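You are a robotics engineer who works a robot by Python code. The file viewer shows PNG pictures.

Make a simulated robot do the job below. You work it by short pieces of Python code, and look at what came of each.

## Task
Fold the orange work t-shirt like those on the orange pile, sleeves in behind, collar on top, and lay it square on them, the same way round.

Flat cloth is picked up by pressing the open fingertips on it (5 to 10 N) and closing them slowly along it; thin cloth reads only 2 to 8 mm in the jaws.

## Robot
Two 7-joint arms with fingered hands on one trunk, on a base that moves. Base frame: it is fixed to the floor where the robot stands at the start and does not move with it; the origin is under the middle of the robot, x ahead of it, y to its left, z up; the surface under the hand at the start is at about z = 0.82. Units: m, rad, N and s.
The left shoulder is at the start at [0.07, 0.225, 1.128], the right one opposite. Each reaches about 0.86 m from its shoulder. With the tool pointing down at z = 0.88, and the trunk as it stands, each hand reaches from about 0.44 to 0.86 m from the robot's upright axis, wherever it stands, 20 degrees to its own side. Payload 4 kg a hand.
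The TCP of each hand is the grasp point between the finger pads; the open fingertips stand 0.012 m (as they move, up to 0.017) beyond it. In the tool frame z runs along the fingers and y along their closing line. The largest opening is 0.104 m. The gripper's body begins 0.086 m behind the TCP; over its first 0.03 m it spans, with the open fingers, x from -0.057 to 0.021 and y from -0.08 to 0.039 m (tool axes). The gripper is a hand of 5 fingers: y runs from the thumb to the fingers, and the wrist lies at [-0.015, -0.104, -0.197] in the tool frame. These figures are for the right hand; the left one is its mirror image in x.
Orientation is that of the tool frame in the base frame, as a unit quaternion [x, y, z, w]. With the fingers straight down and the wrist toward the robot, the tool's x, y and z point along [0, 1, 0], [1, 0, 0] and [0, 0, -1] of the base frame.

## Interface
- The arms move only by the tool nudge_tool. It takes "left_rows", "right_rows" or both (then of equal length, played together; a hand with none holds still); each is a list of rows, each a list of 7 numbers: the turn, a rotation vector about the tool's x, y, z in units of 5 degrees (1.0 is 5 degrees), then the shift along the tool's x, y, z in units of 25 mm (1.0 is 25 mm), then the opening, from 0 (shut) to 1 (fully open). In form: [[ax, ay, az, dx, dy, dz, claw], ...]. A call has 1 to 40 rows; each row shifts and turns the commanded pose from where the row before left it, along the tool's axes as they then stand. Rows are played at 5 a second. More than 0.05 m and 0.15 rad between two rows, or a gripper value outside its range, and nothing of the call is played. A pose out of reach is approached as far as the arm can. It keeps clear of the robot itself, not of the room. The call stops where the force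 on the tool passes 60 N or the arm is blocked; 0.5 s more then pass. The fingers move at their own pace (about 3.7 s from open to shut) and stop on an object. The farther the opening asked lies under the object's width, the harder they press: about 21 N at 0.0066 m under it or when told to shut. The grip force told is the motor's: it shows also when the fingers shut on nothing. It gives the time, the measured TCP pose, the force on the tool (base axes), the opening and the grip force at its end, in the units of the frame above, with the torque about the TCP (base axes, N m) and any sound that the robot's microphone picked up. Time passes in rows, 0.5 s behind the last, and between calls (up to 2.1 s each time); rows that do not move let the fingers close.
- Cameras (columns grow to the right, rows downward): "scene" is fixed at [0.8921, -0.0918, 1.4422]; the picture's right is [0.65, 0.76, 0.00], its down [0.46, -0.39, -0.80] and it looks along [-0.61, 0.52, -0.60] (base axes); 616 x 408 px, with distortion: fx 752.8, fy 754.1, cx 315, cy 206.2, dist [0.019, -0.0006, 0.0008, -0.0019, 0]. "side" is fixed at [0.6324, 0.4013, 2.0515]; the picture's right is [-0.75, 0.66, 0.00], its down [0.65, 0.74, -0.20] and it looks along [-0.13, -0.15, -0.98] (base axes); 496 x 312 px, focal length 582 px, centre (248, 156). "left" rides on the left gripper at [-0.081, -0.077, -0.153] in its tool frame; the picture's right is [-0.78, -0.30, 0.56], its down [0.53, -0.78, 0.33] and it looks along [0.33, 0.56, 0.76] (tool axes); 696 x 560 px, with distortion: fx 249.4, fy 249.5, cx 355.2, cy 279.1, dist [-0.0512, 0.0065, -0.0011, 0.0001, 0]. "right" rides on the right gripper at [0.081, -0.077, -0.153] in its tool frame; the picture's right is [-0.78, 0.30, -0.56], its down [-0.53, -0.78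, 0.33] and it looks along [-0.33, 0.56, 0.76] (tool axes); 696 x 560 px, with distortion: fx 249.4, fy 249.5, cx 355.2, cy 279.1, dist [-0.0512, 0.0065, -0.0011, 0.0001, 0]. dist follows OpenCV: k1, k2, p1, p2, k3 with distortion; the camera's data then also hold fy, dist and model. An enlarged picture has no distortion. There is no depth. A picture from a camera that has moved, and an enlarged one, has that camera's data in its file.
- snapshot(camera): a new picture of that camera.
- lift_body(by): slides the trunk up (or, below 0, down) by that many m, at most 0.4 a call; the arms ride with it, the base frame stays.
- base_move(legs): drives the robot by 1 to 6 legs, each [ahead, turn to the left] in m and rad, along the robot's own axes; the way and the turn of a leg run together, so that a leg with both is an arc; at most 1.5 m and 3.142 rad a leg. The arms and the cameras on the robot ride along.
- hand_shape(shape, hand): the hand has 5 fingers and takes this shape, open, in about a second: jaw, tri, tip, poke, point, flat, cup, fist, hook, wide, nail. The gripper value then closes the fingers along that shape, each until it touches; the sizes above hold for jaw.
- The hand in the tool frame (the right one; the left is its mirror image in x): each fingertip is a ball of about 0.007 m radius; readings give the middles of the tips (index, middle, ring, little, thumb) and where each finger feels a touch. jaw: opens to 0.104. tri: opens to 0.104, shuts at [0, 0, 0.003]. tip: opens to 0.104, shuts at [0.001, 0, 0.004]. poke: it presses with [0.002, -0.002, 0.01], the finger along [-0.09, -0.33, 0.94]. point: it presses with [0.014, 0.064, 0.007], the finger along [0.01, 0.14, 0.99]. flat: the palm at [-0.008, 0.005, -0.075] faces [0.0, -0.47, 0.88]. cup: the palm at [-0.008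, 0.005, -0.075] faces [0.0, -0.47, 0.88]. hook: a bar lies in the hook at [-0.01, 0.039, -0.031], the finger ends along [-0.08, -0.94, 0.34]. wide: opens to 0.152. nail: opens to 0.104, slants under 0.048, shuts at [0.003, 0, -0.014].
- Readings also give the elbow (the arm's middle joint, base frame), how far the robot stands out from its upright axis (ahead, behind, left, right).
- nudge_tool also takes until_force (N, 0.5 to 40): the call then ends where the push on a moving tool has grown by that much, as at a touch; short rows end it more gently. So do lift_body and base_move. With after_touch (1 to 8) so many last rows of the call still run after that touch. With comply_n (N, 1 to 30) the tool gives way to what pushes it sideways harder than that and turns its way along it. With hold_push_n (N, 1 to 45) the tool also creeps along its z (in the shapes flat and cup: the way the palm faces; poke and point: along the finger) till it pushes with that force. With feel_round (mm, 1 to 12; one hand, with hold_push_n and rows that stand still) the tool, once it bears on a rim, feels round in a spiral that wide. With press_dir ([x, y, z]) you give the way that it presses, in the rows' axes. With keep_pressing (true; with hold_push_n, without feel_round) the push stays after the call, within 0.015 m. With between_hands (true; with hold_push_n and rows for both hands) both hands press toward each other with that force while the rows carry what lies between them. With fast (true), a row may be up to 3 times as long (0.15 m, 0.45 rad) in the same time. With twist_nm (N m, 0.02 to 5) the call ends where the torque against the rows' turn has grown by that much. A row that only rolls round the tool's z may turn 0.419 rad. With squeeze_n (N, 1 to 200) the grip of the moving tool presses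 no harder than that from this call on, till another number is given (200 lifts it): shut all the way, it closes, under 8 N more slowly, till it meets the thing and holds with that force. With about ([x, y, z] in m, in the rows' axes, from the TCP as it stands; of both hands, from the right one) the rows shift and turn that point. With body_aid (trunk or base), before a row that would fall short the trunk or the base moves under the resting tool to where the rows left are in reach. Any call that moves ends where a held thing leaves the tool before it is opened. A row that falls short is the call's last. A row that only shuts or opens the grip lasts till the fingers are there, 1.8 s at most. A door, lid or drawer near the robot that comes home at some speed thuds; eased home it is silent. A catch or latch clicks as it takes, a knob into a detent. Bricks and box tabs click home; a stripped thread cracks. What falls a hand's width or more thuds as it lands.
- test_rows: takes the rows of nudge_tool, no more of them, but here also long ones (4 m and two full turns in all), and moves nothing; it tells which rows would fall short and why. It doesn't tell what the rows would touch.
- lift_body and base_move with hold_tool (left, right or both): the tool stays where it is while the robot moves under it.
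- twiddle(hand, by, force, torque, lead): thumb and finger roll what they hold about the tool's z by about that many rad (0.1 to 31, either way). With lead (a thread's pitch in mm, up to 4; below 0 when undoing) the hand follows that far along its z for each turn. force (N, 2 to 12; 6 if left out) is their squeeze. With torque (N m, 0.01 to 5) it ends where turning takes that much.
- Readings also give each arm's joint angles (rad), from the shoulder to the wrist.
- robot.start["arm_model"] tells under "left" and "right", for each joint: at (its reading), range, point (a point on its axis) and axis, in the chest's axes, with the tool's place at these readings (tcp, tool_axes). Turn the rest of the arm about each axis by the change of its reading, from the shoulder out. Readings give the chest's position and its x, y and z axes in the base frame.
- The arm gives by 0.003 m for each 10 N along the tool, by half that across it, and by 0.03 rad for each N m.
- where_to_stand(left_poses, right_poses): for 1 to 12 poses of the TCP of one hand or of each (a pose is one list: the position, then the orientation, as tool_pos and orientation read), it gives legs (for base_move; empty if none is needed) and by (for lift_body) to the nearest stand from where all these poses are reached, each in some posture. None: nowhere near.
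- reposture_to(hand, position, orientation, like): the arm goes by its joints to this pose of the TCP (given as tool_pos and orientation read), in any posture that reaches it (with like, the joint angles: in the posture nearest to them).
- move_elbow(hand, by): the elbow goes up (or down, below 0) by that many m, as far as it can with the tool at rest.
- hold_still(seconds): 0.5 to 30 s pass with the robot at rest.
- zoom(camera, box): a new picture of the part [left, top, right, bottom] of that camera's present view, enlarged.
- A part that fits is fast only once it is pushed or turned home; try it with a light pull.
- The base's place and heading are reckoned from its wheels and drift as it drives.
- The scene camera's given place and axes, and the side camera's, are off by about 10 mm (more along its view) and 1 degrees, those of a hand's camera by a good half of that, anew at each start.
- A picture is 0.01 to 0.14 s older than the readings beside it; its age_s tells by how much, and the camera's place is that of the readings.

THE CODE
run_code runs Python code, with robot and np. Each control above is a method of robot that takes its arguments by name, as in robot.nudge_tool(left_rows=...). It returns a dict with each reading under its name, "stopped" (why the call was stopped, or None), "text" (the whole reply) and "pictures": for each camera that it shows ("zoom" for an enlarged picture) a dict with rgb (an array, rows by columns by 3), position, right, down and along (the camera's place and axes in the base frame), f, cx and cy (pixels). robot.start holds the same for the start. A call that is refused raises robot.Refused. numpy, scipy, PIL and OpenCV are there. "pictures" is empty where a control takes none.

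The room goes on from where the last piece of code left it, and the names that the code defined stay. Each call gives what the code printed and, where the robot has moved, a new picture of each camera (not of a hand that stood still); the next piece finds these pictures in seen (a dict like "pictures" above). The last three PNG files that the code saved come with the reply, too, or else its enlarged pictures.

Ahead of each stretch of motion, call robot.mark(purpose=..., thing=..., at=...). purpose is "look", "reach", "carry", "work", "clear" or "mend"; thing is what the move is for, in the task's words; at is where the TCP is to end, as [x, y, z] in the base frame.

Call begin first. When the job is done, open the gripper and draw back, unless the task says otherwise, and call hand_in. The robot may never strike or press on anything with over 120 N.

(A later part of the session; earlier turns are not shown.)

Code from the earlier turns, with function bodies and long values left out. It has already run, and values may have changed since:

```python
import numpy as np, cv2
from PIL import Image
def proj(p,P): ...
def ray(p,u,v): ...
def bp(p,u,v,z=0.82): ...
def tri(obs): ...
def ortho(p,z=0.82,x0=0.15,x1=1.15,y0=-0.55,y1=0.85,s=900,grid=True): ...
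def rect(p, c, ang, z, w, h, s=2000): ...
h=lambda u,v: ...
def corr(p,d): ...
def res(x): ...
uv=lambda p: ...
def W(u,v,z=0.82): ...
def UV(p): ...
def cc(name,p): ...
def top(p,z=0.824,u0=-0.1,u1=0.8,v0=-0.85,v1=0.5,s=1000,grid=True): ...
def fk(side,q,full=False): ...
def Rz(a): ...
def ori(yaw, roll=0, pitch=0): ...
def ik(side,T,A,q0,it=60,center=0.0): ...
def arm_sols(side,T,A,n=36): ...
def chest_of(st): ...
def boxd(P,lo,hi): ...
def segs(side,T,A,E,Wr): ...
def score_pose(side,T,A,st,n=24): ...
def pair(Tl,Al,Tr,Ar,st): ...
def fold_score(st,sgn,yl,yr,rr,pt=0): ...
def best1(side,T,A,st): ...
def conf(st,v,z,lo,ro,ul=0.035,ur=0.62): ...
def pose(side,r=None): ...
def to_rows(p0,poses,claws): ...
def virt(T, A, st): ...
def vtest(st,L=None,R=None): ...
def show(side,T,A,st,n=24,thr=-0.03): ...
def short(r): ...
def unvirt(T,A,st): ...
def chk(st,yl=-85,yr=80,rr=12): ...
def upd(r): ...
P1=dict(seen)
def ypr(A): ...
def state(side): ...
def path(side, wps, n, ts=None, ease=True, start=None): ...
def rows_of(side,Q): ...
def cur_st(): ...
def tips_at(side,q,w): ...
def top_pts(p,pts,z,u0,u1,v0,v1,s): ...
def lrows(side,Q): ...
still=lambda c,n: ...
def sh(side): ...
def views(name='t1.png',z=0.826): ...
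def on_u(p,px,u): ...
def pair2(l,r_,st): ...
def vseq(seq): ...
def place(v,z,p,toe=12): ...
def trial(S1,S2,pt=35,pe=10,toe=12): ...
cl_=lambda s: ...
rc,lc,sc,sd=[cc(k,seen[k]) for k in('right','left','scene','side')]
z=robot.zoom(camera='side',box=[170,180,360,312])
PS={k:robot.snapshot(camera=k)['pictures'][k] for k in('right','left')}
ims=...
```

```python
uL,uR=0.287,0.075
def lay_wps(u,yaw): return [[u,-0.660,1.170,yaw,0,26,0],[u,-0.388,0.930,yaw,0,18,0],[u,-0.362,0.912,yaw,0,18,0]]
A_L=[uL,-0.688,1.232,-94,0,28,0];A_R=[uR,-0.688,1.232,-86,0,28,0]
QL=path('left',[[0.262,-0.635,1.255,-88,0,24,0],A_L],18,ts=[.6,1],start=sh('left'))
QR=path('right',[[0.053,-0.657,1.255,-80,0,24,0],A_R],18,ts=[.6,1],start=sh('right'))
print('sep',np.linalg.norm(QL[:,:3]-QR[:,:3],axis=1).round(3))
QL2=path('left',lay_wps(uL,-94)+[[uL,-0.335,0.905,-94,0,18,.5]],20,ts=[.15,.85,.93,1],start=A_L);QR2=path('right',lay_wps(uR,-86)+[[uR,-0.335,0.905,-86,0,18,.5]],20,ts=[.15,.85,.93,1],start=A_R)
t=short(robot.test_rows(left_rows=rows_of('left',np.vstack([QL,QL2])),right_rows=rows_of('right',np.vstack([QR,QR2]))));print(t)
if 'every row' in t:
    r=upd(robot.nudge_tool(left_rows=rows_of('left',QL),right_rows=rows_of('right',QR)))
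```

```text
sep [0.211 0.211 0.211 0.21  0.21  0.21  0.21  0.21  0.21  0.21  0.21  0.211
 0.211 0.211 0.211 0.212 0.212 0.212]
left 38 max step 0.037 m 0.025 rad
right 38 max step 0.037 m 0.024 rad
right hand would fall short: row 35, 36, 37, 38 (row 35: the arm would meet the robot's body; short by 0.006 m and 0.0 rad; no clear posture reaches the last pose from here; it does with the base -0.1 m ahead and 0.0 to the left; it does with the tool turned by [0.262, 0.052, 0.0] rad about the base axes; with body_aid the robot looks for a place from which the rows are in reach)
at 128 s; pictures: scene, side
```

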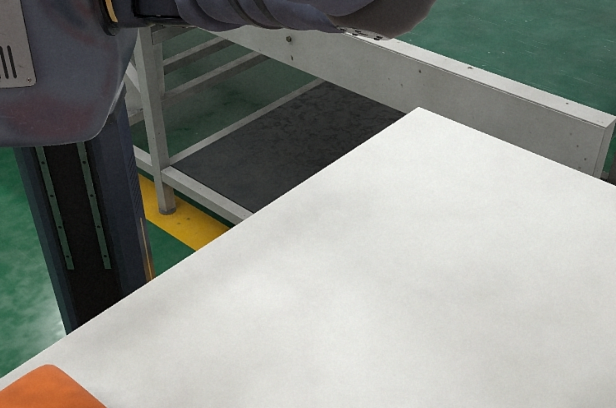

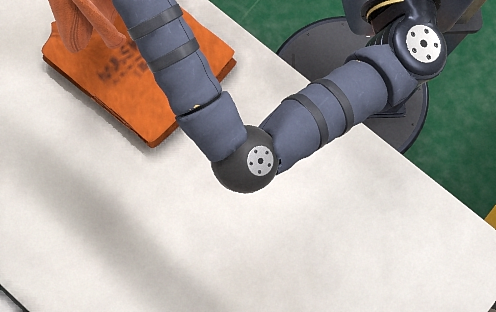

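```python
def lay_test(yr,pe,ye=None,vend=-0.33):
    wl=[[uL,-0.660,1.170,-94,0,26,0],[uL,-0.388,0.930,-94,0,pe,0],[uL,-0.355,0.905,-94,0,pe,0],[uL,vend,0.91,-94,0,pe-4,.5],[uL,vend,0.97,-94,0,pe-4,.6]]
    wr=[[uR,-0.660,1.170,-86,0,26,0],[uR,-0.388,0.930,yr,0,pe,0],[uR,-0.355,0.905,yr,0,pe,0],[uR,vend,0.91,yr,0,pe-4,.5],[uR,vend,0.97,yr,0,pe-4,.6]]
    a=path('left',wl,22,ts=[.1,.6,.7,.85,1],start=A_L);b=path('right',wr,22,ts=[.1,.6,.7,.85,1],start=A_R)
    f=lambda s,Q:to_rows(pose(s),[(W(*q[:3]),ori(*q[3:6])) for q in Q],[float(np.clip(q[6],0,1)) for q in Q])
    return cl_(short(robot.test_rows(left_rows=f('left',np.vstack([QL,a])),right_rows=f('right',np.vstack([QR,b])))))
for yr,pe in[(-86,10),(-86,4),(-80,10),(-80,15),(-75,15),(-75,20),(-80,4)]:
    print(yr,pe,lay_test(yr,pe))
```

```text
-86 10 every row is in reach
-86 4 every row is in reach
-80 10 every row is in reach
-80 15 right hand would fall short: row 34 (row 34: the arm would meet the robot's body; short by 0.008 m and 0.017 rad
-75 15 every row is in reach
-75 20 right hand would fall short: row 33, 34 (row 33: the arm would meet the robot's body; short by 0.014 m and 0.0 rad
-80 4 every row is in reach
at 128 s; pictures: scene, side
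```

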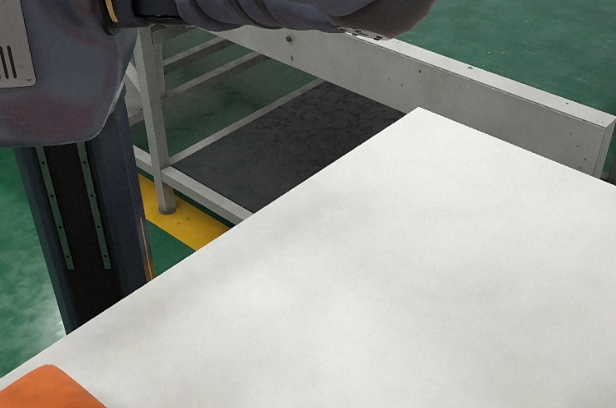

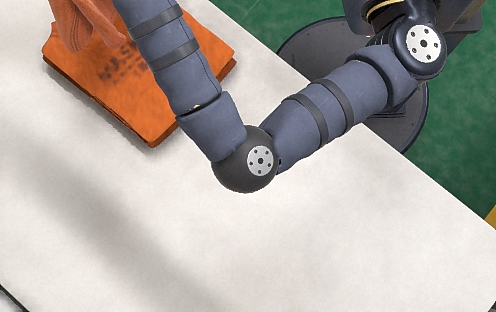

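```python
r=upd(robot.nudge_tool(left_rows=rows_of('left',QL),right_rows=rows_of('right',QR)))
print(state('left').round(3),state('right').round(3))
```

```text
left 18 max step 0.012 m 0.025 rad
right 18 max step 0.008 m 0.024 rad
t 132.5 stopped None
left uvz [ 0.2861 -0.6864  1.2338] F [-0.7, -1.3, -1.3] w 0.0079 g 21.0 q [1.723, 0.222, -1.07, 0.717, 1.642, -0.956, -0.389]
right uvz [ 0.0743 -0.6866  1.2331] F [1.6, -0.3, -4.3] w 0.009 g 21.1 q [2.215, 0.291, -1.843, 1.546, 1.068, -1.784, 1.71]
base [-0.2547 -0.1403] -47.4 chest z 1.1688
[ 2.8600e-01 -6.8600e-01  1.2340e+00 -9.4029e+01 -6.5000e-02  2.8019e+01
  7.6000e-02] [ 7.4000e-02 -6.8700e-01  1.2330e+00 -8.5684e+01  1.2500e-01  2.8060e+01
  8.7000e-02]
at 133 s; pictures: scene, right, left, side
```

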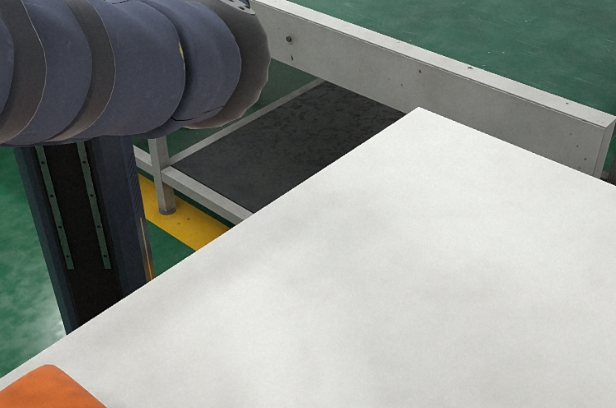

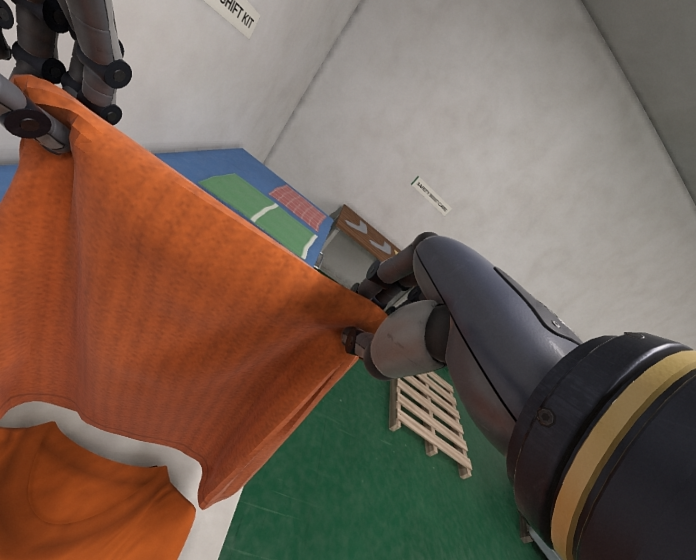

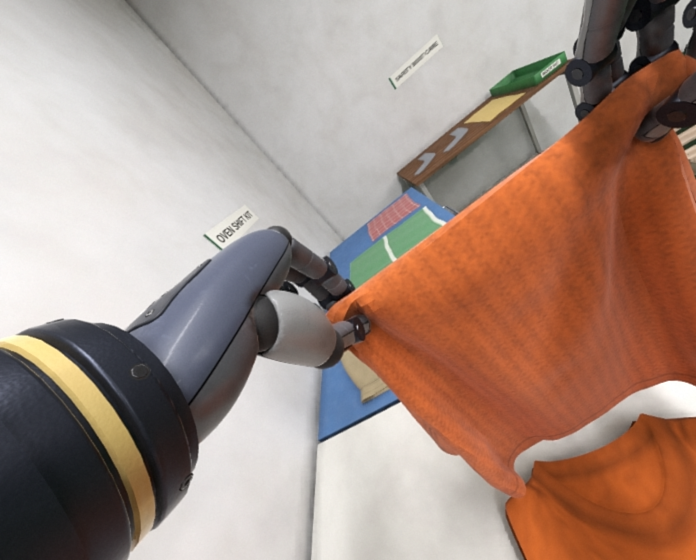

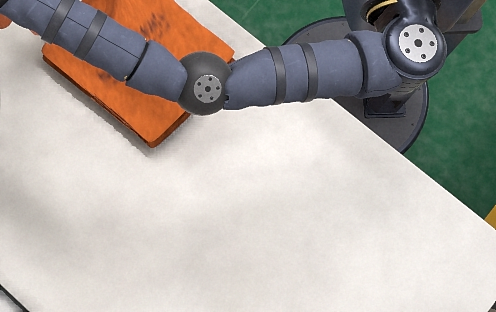

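```python
PS={k:robot.snapshot(camera=k)['pictures'][k] for k in('right','left')}
ims=[top(cc(k,PS[k]),z_,-0.05,0.45,-0.82,-0.52,1150) for z_ in(0.872,0.945) for k in('right','left')]
Image.fromarray(np.hstack(ims)).save('t1.png')
```

```text
at 133 s; pictures: t1.png
```

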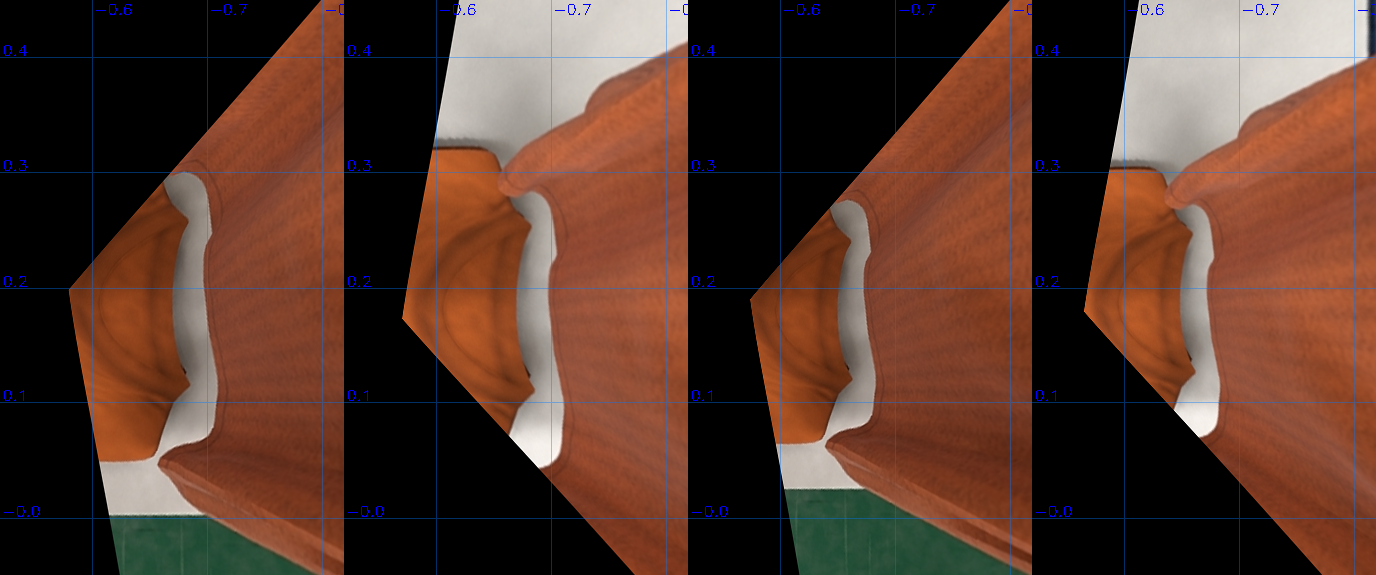

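```python
uL,uR=0.291,0.079
robot.mark(purpose='carry',thing='orange work t-shirt, lay it on the orange pile',at=[float(x) for x in W(uL,-0.366,0.912)])
wl=[[uL,-0.685,1.203,-94,0,28,0],[uL,-0.668,1.168,-94,0,26,0],[uL,-0.398,0.937,-94,0,11,0],[uL,-0.374,0.918,-94,0,10,0]]
wr=[[uR,-0.685,1.203,-86,0,28,0],[uR,-0.668,1.168,-86,0,26,0],[uR,-0.398,0.937,-85,0,11,0],[uR,-0.374,0.918,-85,0,10,0]]
ts=[.07,.155,.93,1]
QL=path('left',wl,34,ts=ts,start=sh('left'));QR=path('right',wr,34,ts=ts,start=sh('right'))
rl,rr=rows_of('left',QL),rows_of('right',QR)
t=short(robot.test_rows(left_rows=rl,right_rows=rr));print(t)
if 'every row' in t:
    r=upd(robot.nudge_tool(left_rows=rl,right_rows=rr))
    def pv(z=0.89,name='t1.png'):
        global PS
        PS={k:robot.snapshot(camera=k)['pictures'][k] for k in('side','right','left')}
        ims=[top(cc(k,PS[k]),z,-0.03,0.42,-0.76,-0.26,1000) for k in('side','right','left')]
        for im in ims:
            P_=np.array([[.046,-.326],[.316,-.326],[.316,-.648],[.253,-.675],[.107,-.675],[.046,-.65]])
            cv2.polylines(im,[np.int32(np.stack([(-0.26-P_[:,1])*1000,(0.42-P_[:,0])*1000],1))],True,(0,255,0),1)
        Image.fromarray(np.hstack(ims)).save(name)
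    pv()
```

```text
left 34 max step 0.018 m 0.014 rad
right 34 max step 0.018 m 0.014 rad
every row is in reach
t 141.0 stopped None
left uvz [ 0.2901 -0.3747  0.918 ] F [-0.4, -1.6, 0.4] w 0.0079 g 20.9 q [1.129, 1.196, -1.264, 1.866, 1.569, -0.7, -0.244]
right uvz [ 0.0806 -0.3746  0.9184] F [1.4, -1.1, -1.5] w 0.0085 g 21.7 q [1.63, -0.267, -1.836, 1.73, 1.187, -2.012, 2.615]
base [-0.2547 -0.1403] -47.4 chest z 1.1684
at 141 s; pictures: scene, right, left, side, t1.png
```

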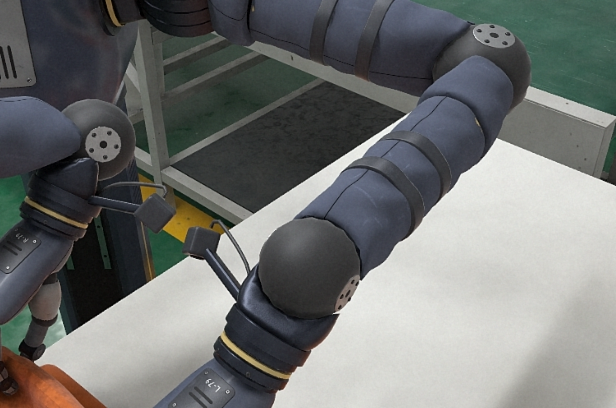

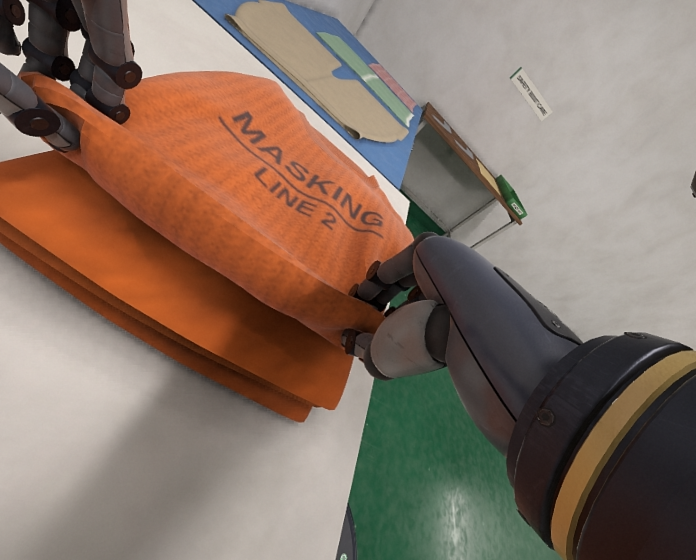

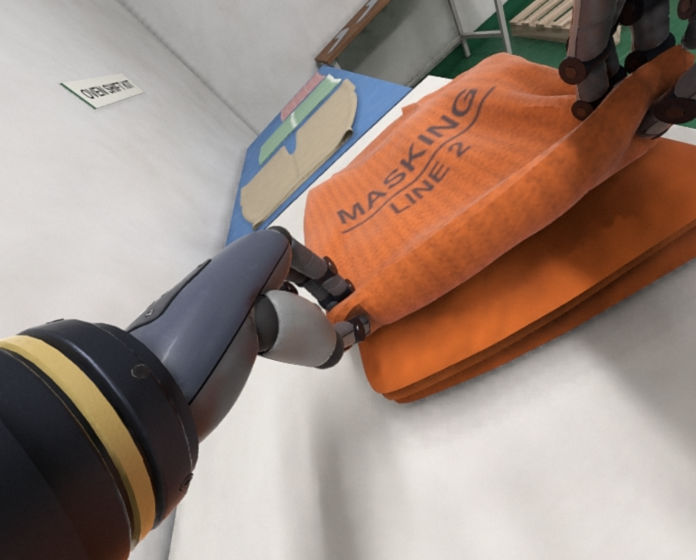

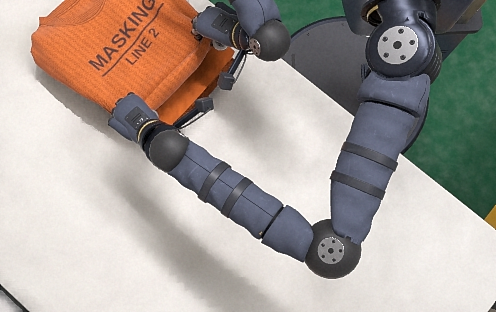

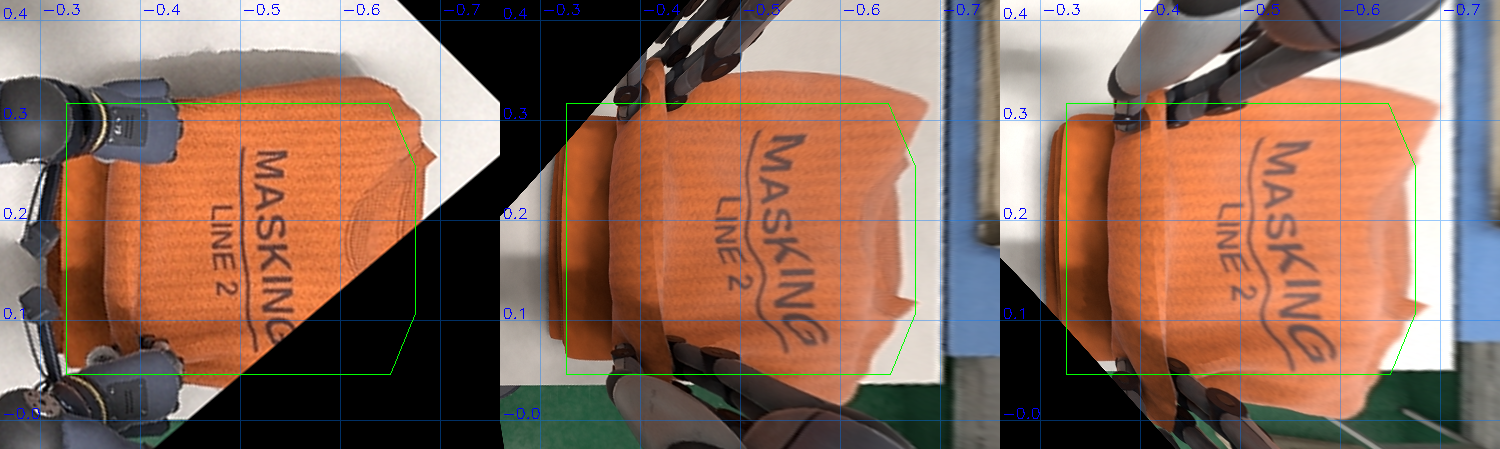

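```python
QL=path('left',[[0.289,-0.347,0.908,-94,0,10,0]],7,start=sh('left'));QR=path('right',[[0.077,-0.347,0.910,-83,0,7,0]],7,start=sh('right'))
rl,rr=rows_of('left',QL),rows_of('right',QR)
t=short(robot.test_rows(left_rows=rl,right_rows=rr));print(t)
if 'every row' in t:
    r=upd(robot.nudge_tool(left_rows=rl,right_rows=rr))
    pv(0.9)
    z=robot.zoom(camera='side',box=[10,0,250,160]);Image.fromarray(z['pictures']['zoom']['rgb']).resize((992,624),Image.LANCZOS).save('t3.png')
```

```text
left 7 max step 0.006 m 0.002 rad
right 7 max step 0.005 m 0.013 rad
every row is in reach
t 142.8 stopped None
left uvz [ 0.2893 -0.3472  0.9083] F [-0.2, -2.2, 0.6] w 0.0077 g 21.3 q [1.089, 1.271, -1.262, 1.906, 1.616, -0.675, -0.311]
right uvz [ 0.0771 -0.3469  0.9096] F [1.4, -0.7, 0.5] w 0.0085 g 20.9 q [1.581, -0.288, -1.805, 1.744, 1.171, -2.011, 2.611]
base [-0.2547 -0.1403] -47.4 chest z 1.1676
at 143 s; pictures: scene, right, left, side, t1.png, t3.png
```

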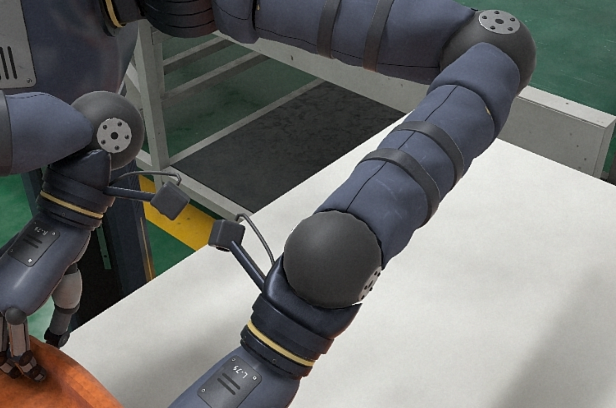

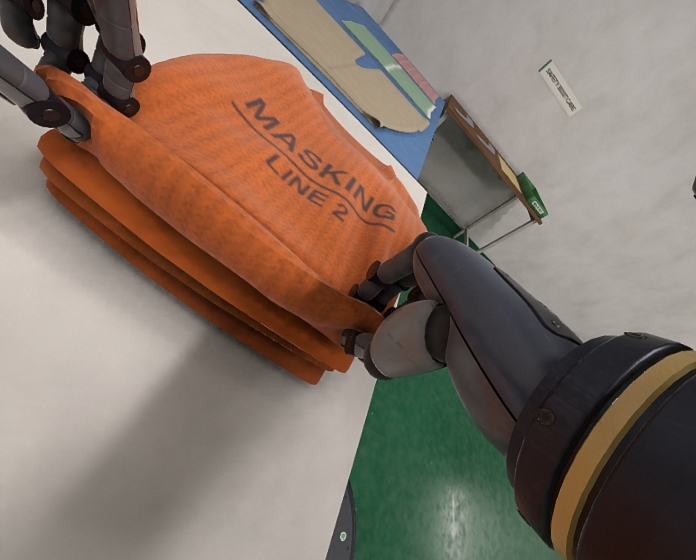

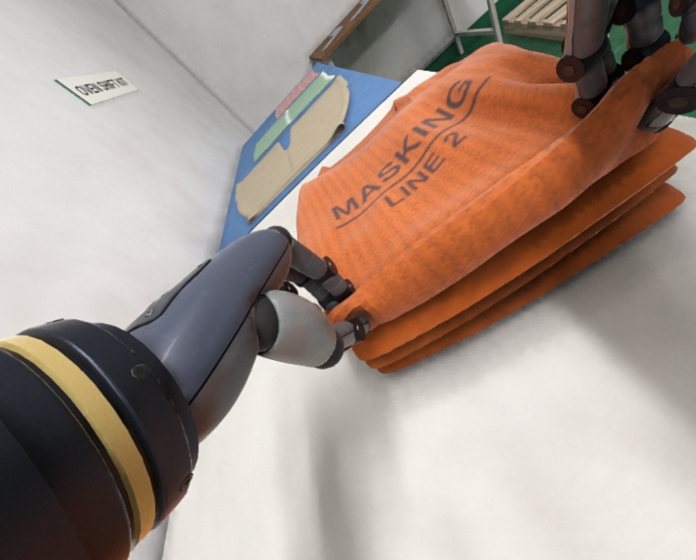

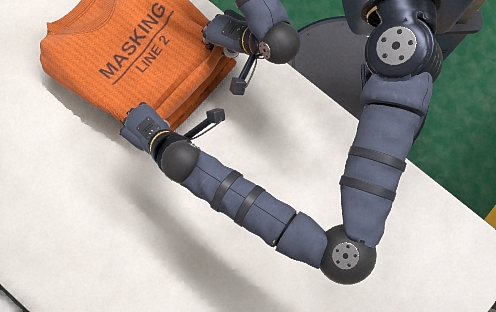

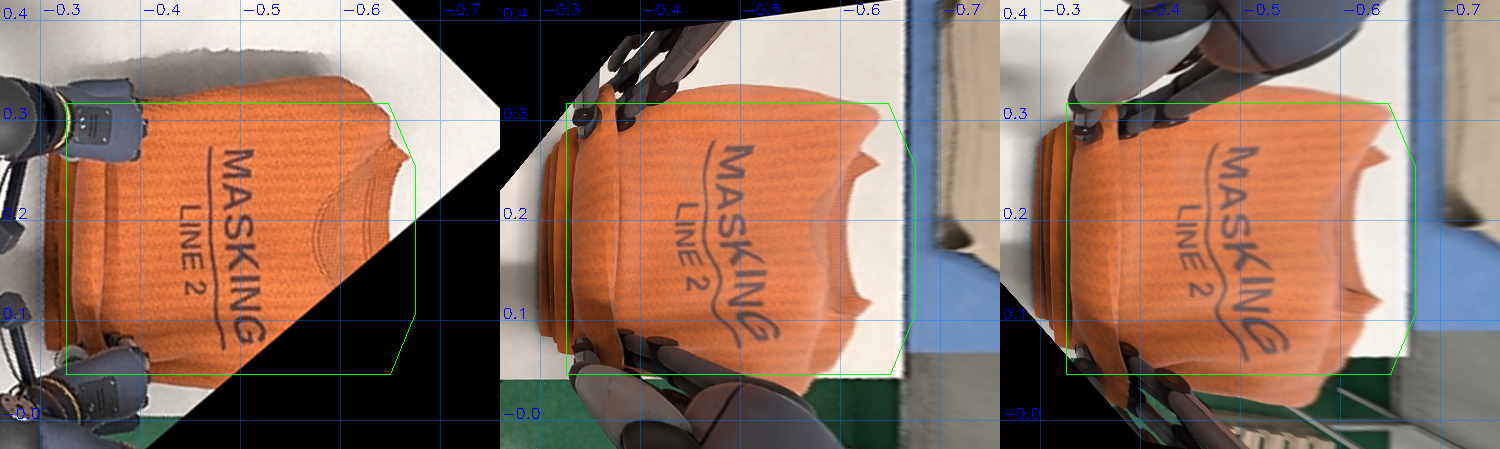

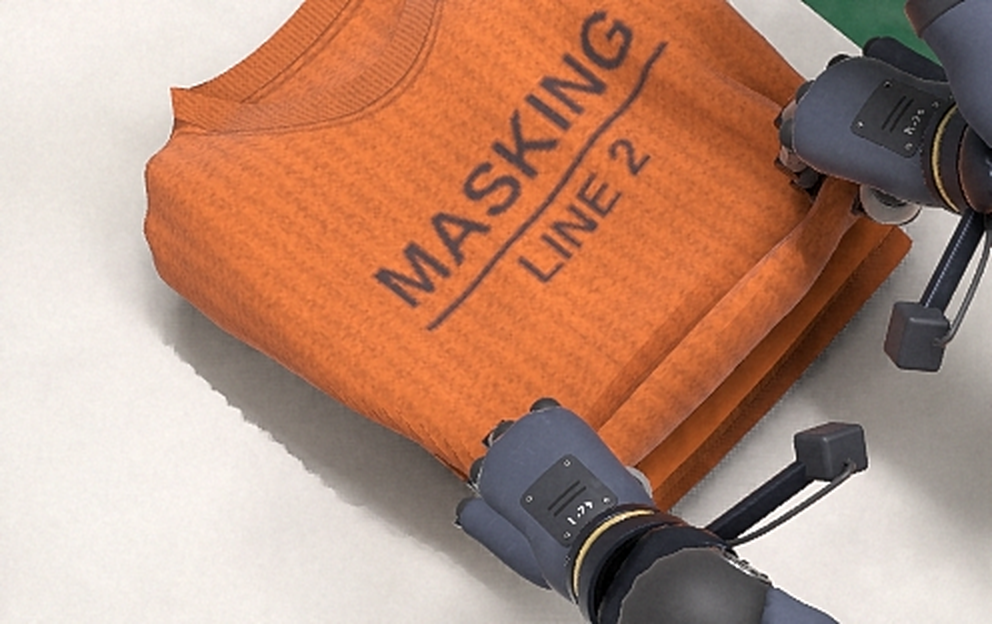

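```python
robot.mark(purpose='clear',thing='orange work t-shirt on the pile',at=[float(x) for x in W(0.30,-0.345,1.02)])
QL=path('left',[[0.289,-0.331,0.916,-94,0,7,.55],[0.292,-0.332,0.97,-94,0,3,.62],[0.30,-0.345,1.02,-92,0,0,.62]],17,ts=[.5,.78,1],ease=False)
QR=path('right',[[0.077,-0.331,0.918,-81,0,3,.55],[0.074,-0.334,0.97,-79,0,0,.62],[0.066,-0.36,1.02,-74,0,-3,.62]],17,ts=[.5,.78,1],ease=False)
rl,rr=rows_of('left',QL),rows_of('right',QR)
t=short(robot.test_rows(left_rows=rl,right_rows=rr));print(t)
if 'every row' in t:
    r=upd(robot.nudge_tool(left_rows=rl,right_rows=rr))
    pv(0.895)
    z=robot.zoom(camera='side',box=[10,0,250,160]);Image.fromarray(z['pictures']['zoom']['rgb']).resize((992,624),Image.LANCZOS).save('t3.png')
```

```text
left 17 max step 0.015 m 0.019 rad
right 17 max step 0.017 m 0.033 rad
every row is in reach
t 147.2 stopped None
left uvz [ 0.2993 -0.3456  1.0187] F [-0.5, -0.3, 1.4] w 0.0653 g 0.0 q [1.396, 1.183, -1.204, 1.864, 1.634, -1.148, -0.112]
right uvz [ 0.0657 -0.36    1.0201] F [-0.4, 1.3, 1.4] w 0.0632 g 0.0 q [1.899, -0.084, -1.628, 1.892, 1.454, -1.831, 2.381]
base [-0.2547 -0.1403] -47.4 chest z 1.1682
at 147 s; pictures: scene, right, left, side, t1.png, t3.png
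```

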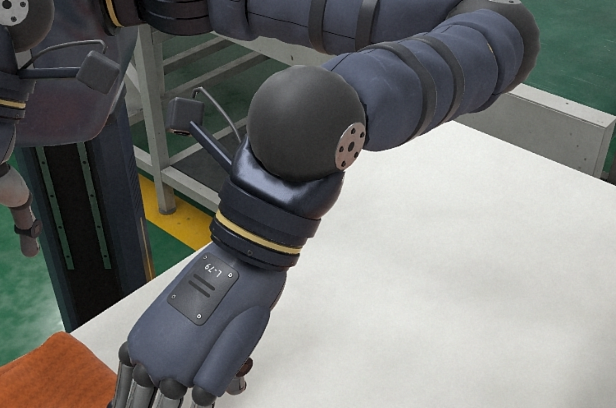

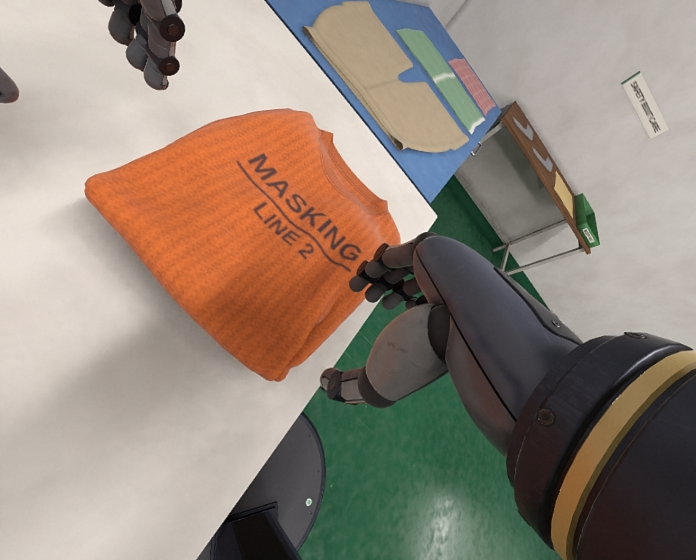

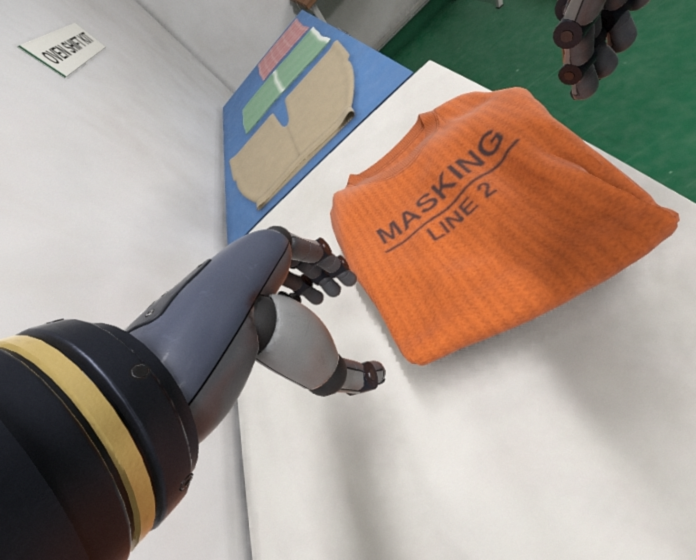

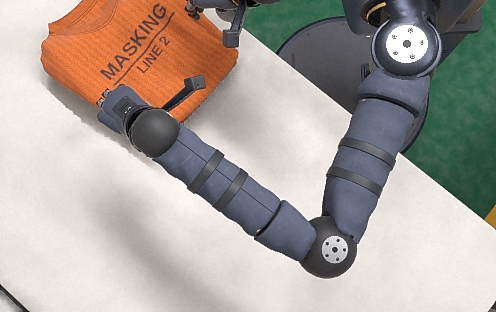

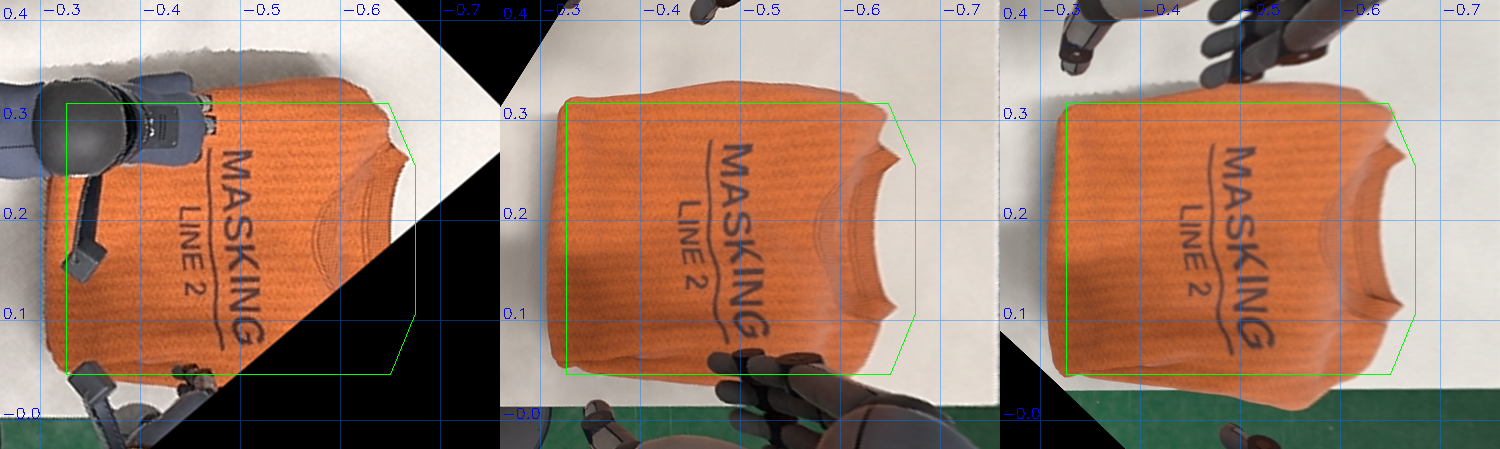

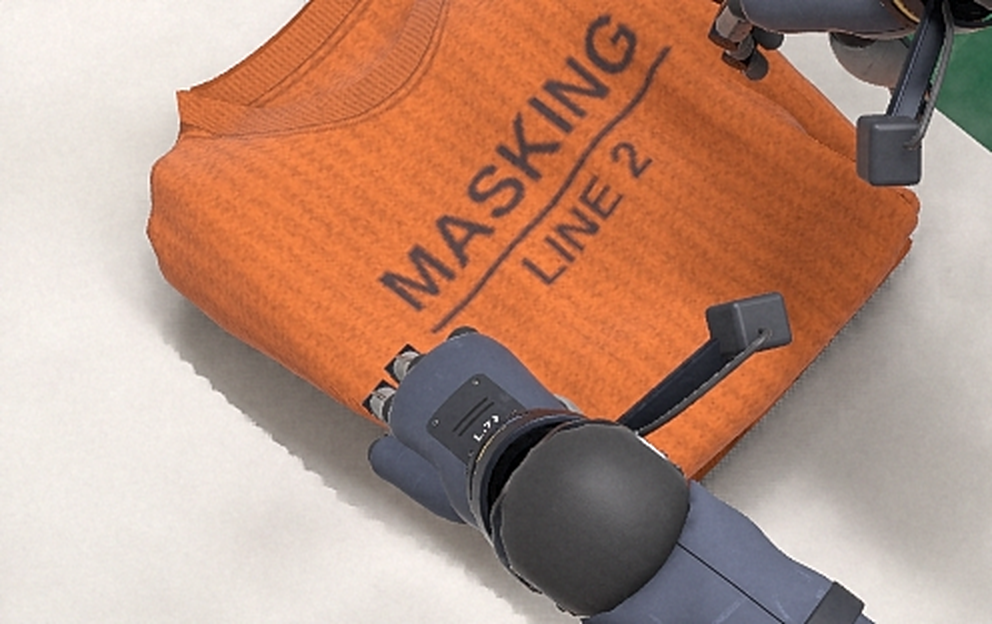

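```python
zl=cc('left',robot.zoom(camera='left',box=[320,70,690,380])['pictures']['zoom']);zr=cc('right',robot.zoom(camera='right',box=[70,90,420,400])['pictures']['zoom'])
zs=cc('side',robot.zoom(camera='side',box=[20,0,250,160])['pictures']['zoom'])
Image.fromarray(np.hstack([zl['rgb'],zr['rgb']])).save('t2.png')
# plane sweep between side camera and both hand cameras
from scipy.ndimage import gaussian_filter as gf
zs_=np.arange(0.865,0.94,0.002);cost=[]
def hp(im):
    g=im[...,0].astype(float)+im[...,1];g=gf(g,1.0)-gf(g,5);return g/np.sqrt(gf(g*g,9)+1)
for z_ in zs_:
    a,b,c=[hp(top(p,z_,0.0,0.37,-0.7,-0.29,1400,False)) for p in(zl,zr,zs)]
    cost.append(gf(a*b,9))
cost=np.array(cost);H=zs_[cost.argmax(0)];conf_=cost.max(0)
import matplotlib;matplotlib.use('Agg');import matplotlib.pyplot as plt
fig,ax=plt.subplots(1,2,figsize=(14,6));m=ax[0].imshow(np.where(conf_>.3,H,np.nan),extent=[-0.29,-0.7,0,0.37],cmap='turbo');plt.colorbar(m);ax[1].imshow(top(zs,0.9,0.0,0.37,-0.7,-0.29,1400,False),extent=[-0.29,-0.7,0,0.37]);fig.savefig('t1.png')
```

```text
Traceback (most recent call last):
  File "code67", line 14, in <module>
    import matplotlib;matplotlib.use('Agg');import matplotlib.pyplot as plt
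    ^^^^^^^^^^^^^^^^^
ModuleNotFoundError: No module named 'matplotlib'
at 147 s; pictures: t2.png
```

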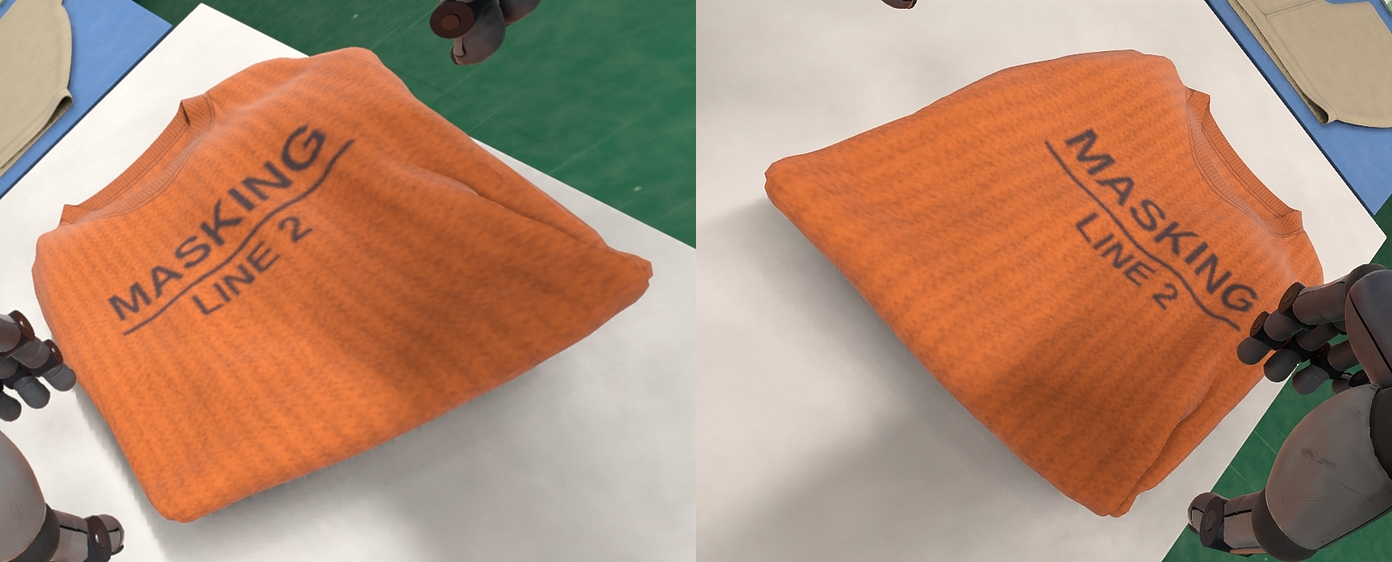

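```python
Hc=cv2.applyColorMap(np.uint8(np.clip((H-0.865)/0.075,0,1)*255),cv2.COLORMAP_TURBO)[...,::-1].copy();Hc[conf_<.3]=0
Image.fromarray(np.hstack([Hc,top(zs,0.9,0.0,0.37,-0.7,-0.29,1400)])).save('t1.png')
for u in(0.31,0.27,0.22,0.18,0.14,0.1,0.06):
    print(u,[(round(float(H[int((0.37-u)*1400),int((-0.29-v)*1400)]),3) if conf_[int((0.37-u)*1400),int((-0.29-v)*1400)]>.3 else None) for v in(-0.33,-0.38,-0.43,-0.48,-0.52,-0.56,-0.6,-0.64)])
for n_,o in dict(ulM=[(zl,125,333),(zr,1047-696,141)],ulG=[(zl,354,141),(zr,1240-696,329)],colfar=[(zl,64,205),(zr,1209-696,94)],colnear=[(zl,181,101),(zr,1301-696,211)]).items():
    X,e=tri(o);print(n_,UV(X).round(3),np.round(e,3))
for z_ in(0.89,0.9,0.91,0.92):print(z_,'near bulge',UV(bp(zl,358,47,z_)).round(3),'far',UV(bp(zr,1010-696,69,z_)).round(3))
```

```text
0.31 [None, 0.869, None, 0.869, 0.867, 0.865, 0.865, None]
0.27 [0.919, 0.909, 0.911, 0.905, 0.939, 0.909, 0.907, None]
0.22 [0.917, 0.913, 0.939, 0.903, 0.935, 0.905, 0.925, None]
0.18 [0.915, 0.905, 0.905, 0.905, 0.865, None, None, 0.875]
0.14 [0.917, 0.911, 0.915, 0.915, 0.879, None, 0.871, 0.881]
0.1 [0.919, 0.913, 0.915, 0.897, 0.877, 0.915, 0.925, None]
0.06 [0.919, 0.871, None, None, None, None, 0.897, None]
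ulM [ 0.271 -0.461  0.91 ] [0. 0.]
ulG [ 0.08  -0.467  0.923] [0. 0.]
colfar [ 0.264 -0.67   0.89 ] [0.001 0.001]
colnear [ 0.111 -0.672  0.886] [0.001 0.001]
0.89 near bulge [ 0.007 -0.566  0.89 ] far [ 0.341 -0.496  0.89 ]
0.9 near bulge [ 0.014 -0.556  0.9  ] far [ 0.334 -0.488  0.9  ]
0.91 near bulge [ 0.022 -0.545  0.91 ] far [ 0.326 -0.48   0.91 ]
0.92 near bulge [ 0.029 -0.534  0.92 ] far [ 0.319 -0.472  0.92 ]
at 147 s; pictures: t1.png
```

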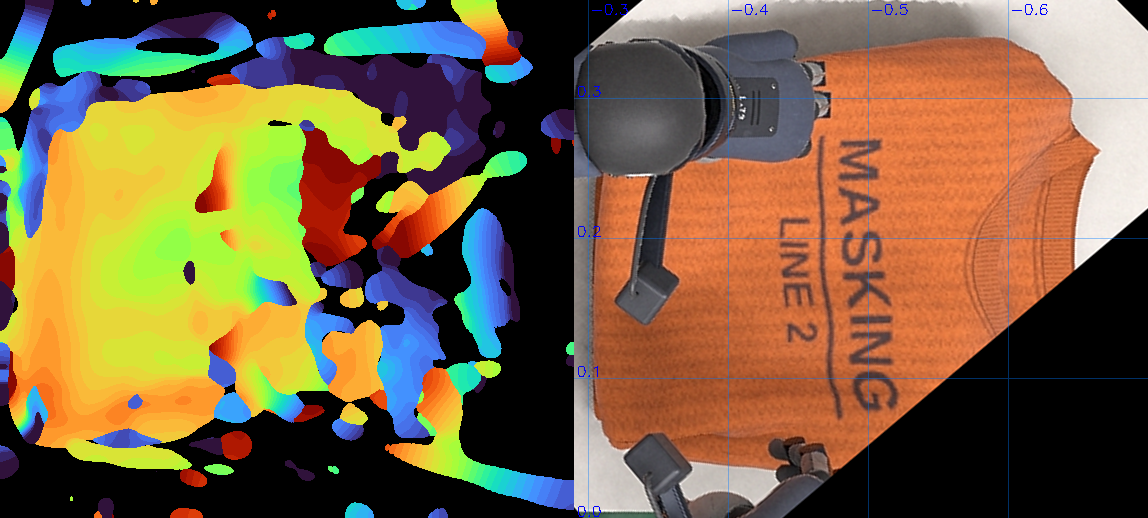

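```python
def tp(side,wps,n,ts=None):
    return path(side,wps,n,ts=ts)
hL=[0.385,-0.555,0.965,-90,0,0,.55];hR=[-0.018,-0.555,0.965,-88,0,0,.55]
QL=tp('left',[hL],13);QR=tp('right',[hR],13)
ext=lambda h,a,b:[[h[0],h[1],0.888,*h[3:]],[a,h[1],0.885,*h[3:]],[h[0],h[1],0.89,*h[3:]],[h[0],b,1.03,*h[3:]]]
print(short(robot.test_rows(left_rows=lrows('left',[hL]+ext(hL,0.33,-0.45)),right_rows=lrows('right',[hR]+ext(hR,0.037,-0.5)))))
rl,rr=rows_of('left',QL),rows_of('right',QR)
t=short(robot.test_rows(left_rows=rl,right_rows=rr));print(t)
if 'every row' in t:
    robot.mark(purpose='reach',thing='orange work t-shirt, its sides at the shoulders',at=[float(x) for x in W(0.375,-0.555,0.888)])
    r=upd(robot.nudge_tool(left_rows=rl,right_rows=rr))
    pv(0.895)
```

```text
every row is in reach
left 13 max step 0.023 m 0.003 rad
right 13 max step 0.022 m 0.026 rad
every row is in reach
t 150.4 stopped None
left uvz [ 0.3849 -0.5551  0.9653] F [-1.1, 0.3, 1.2] w 0.058 g 0.2 q [1.436, 0.457, -1.244, 0.819, 1.574, -1.094, -0.466]
right uvz [-0.0193 -0.554   0.9651] F [-0.4, 1.1, 0.8] w 0.0572 g 0.0 q [1.902, 0.431, -1.93, 2.108, 1.262, -1.684, 2.356]
base [-0.2547 -0.1403] -47.4 chest z 1.1681
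at 150 s; pictures: scene, right, left, side, t1.png
```

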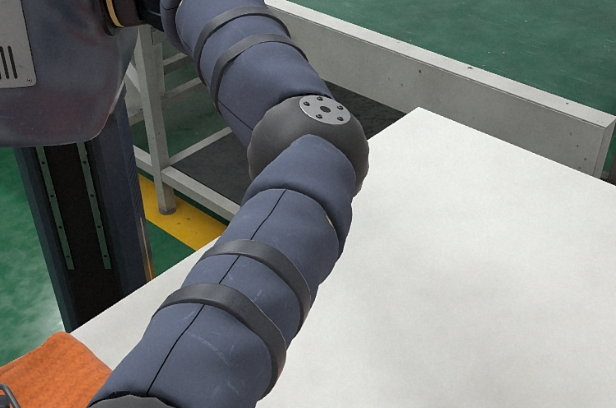

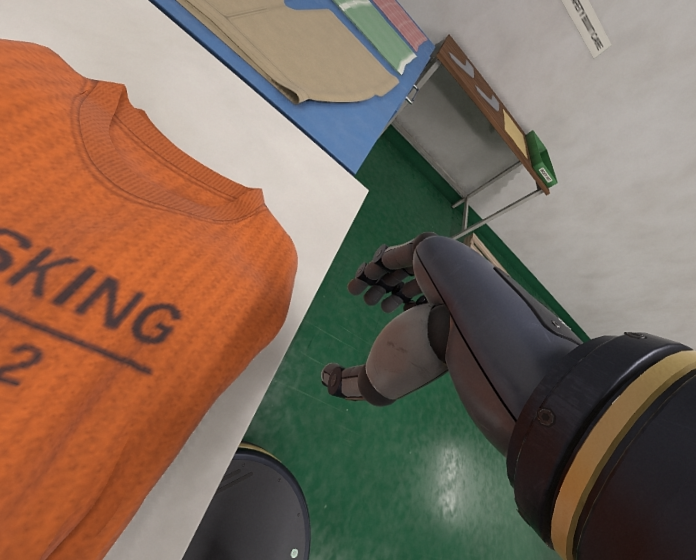

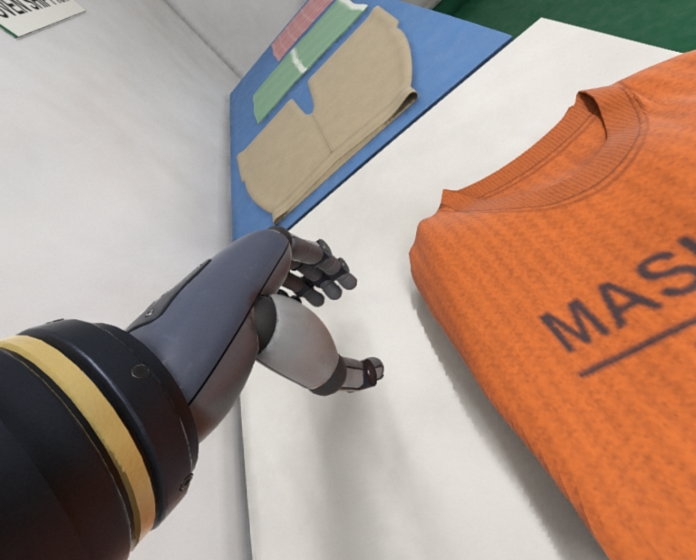

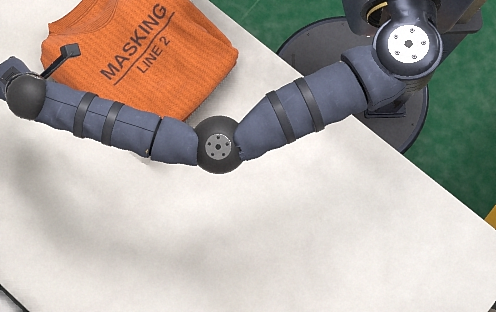

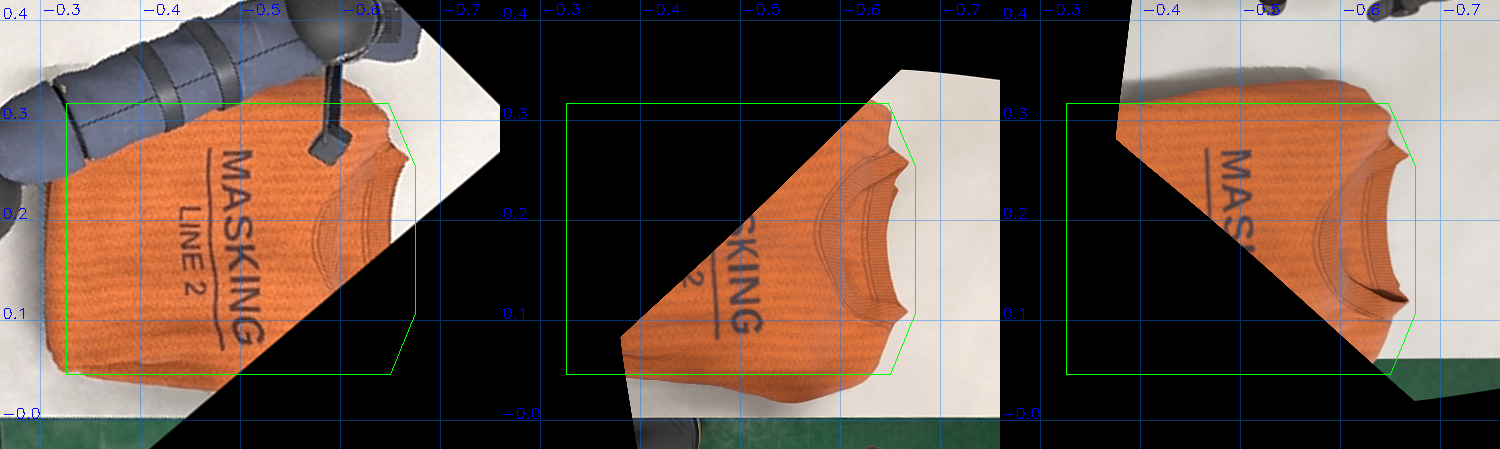

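```python
QL=path('left',[[0.366,-0.562,0.890,-90,0,0,.55]],8);QR=path('right',[[-0.008,-0.550,0.890,-90,0,0,.55]],8)
QL[:,6]=.55;QR[:,6]=.55
r=upd(robot.nudge_tool(left_rows=rows_of('left',QL),right_rows=rows_of('right',QR)))
robot.mark(purpose='work',thing='orange work t-shirt, square its sides to the pile',at=[float(x) for x in W(0.328,-0.562,0.887)])
QL=path('left',[[0.328,-0.562,0.887,-90,0,0,.55]],10,ease=False);QR=path('right',[[0.043,-0.550,0.887,-90,0,0,.55]],10,ease=False)
QL[:,6]=.55;QR[:,6]=.55
r=upd(robot.nudge_tool(left_rows=rows_of('left',QL),right_rows=rows_of('right',QR),until_force=7))
pv(0.9)
```

```text
left 8 max step 0.013 m 0.000 rad
right 8 max step 0.012 m 0.006 rad
t 152.5 stopped None
left uvz [ 0.3654 -0.562   0.8895] F [-0.2, 0.1, 1.4] w 0.058 g 0.0 q [1.321, 0.447, -1.288, 0.855, 1.552, -0.955, -0.449]
right uvz [-0.0077 -0.5509  0.8902] F [-2.2, 2.9, -2.5] w 0.0571 g 0.1 q [1.754, 0.339, -2.032, 2.023, 1.131, -1.637, 2.475]
base [-0.2547 -0.1403] -47.4 chest z 1.1687
left 10 max step 0.004 m 0.000 rad
right 10 max step 0.005 m 0.001 rad
t 155.2 stopped stopped in row 10 (right hand): the force on the tool changed by as much as was asked; the commanded pose now lies on the row's line, as far along as the tool got
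left uvz [ 0.3335 -0.5614  0.8905] F [4.3, 0.7, 2.2] w 0.0574 g 0.0 q [1.307, 0.496, -1.314, 1.033, 1.475, -0.932, -0.283]
right uvz [ 0.0356 -0.5505  0.8875] F [-3.8, -0.5, -1.5] w 0.0569 g 0.1 q [1.717, 0.237, -1.997, 1.845, 1.154, -1.634, 2.403]
base [-0.2547 -0.1403] -47.4 chest z 1.1687
at 155 s; pictures: scene, right, left, side, t1.png
```

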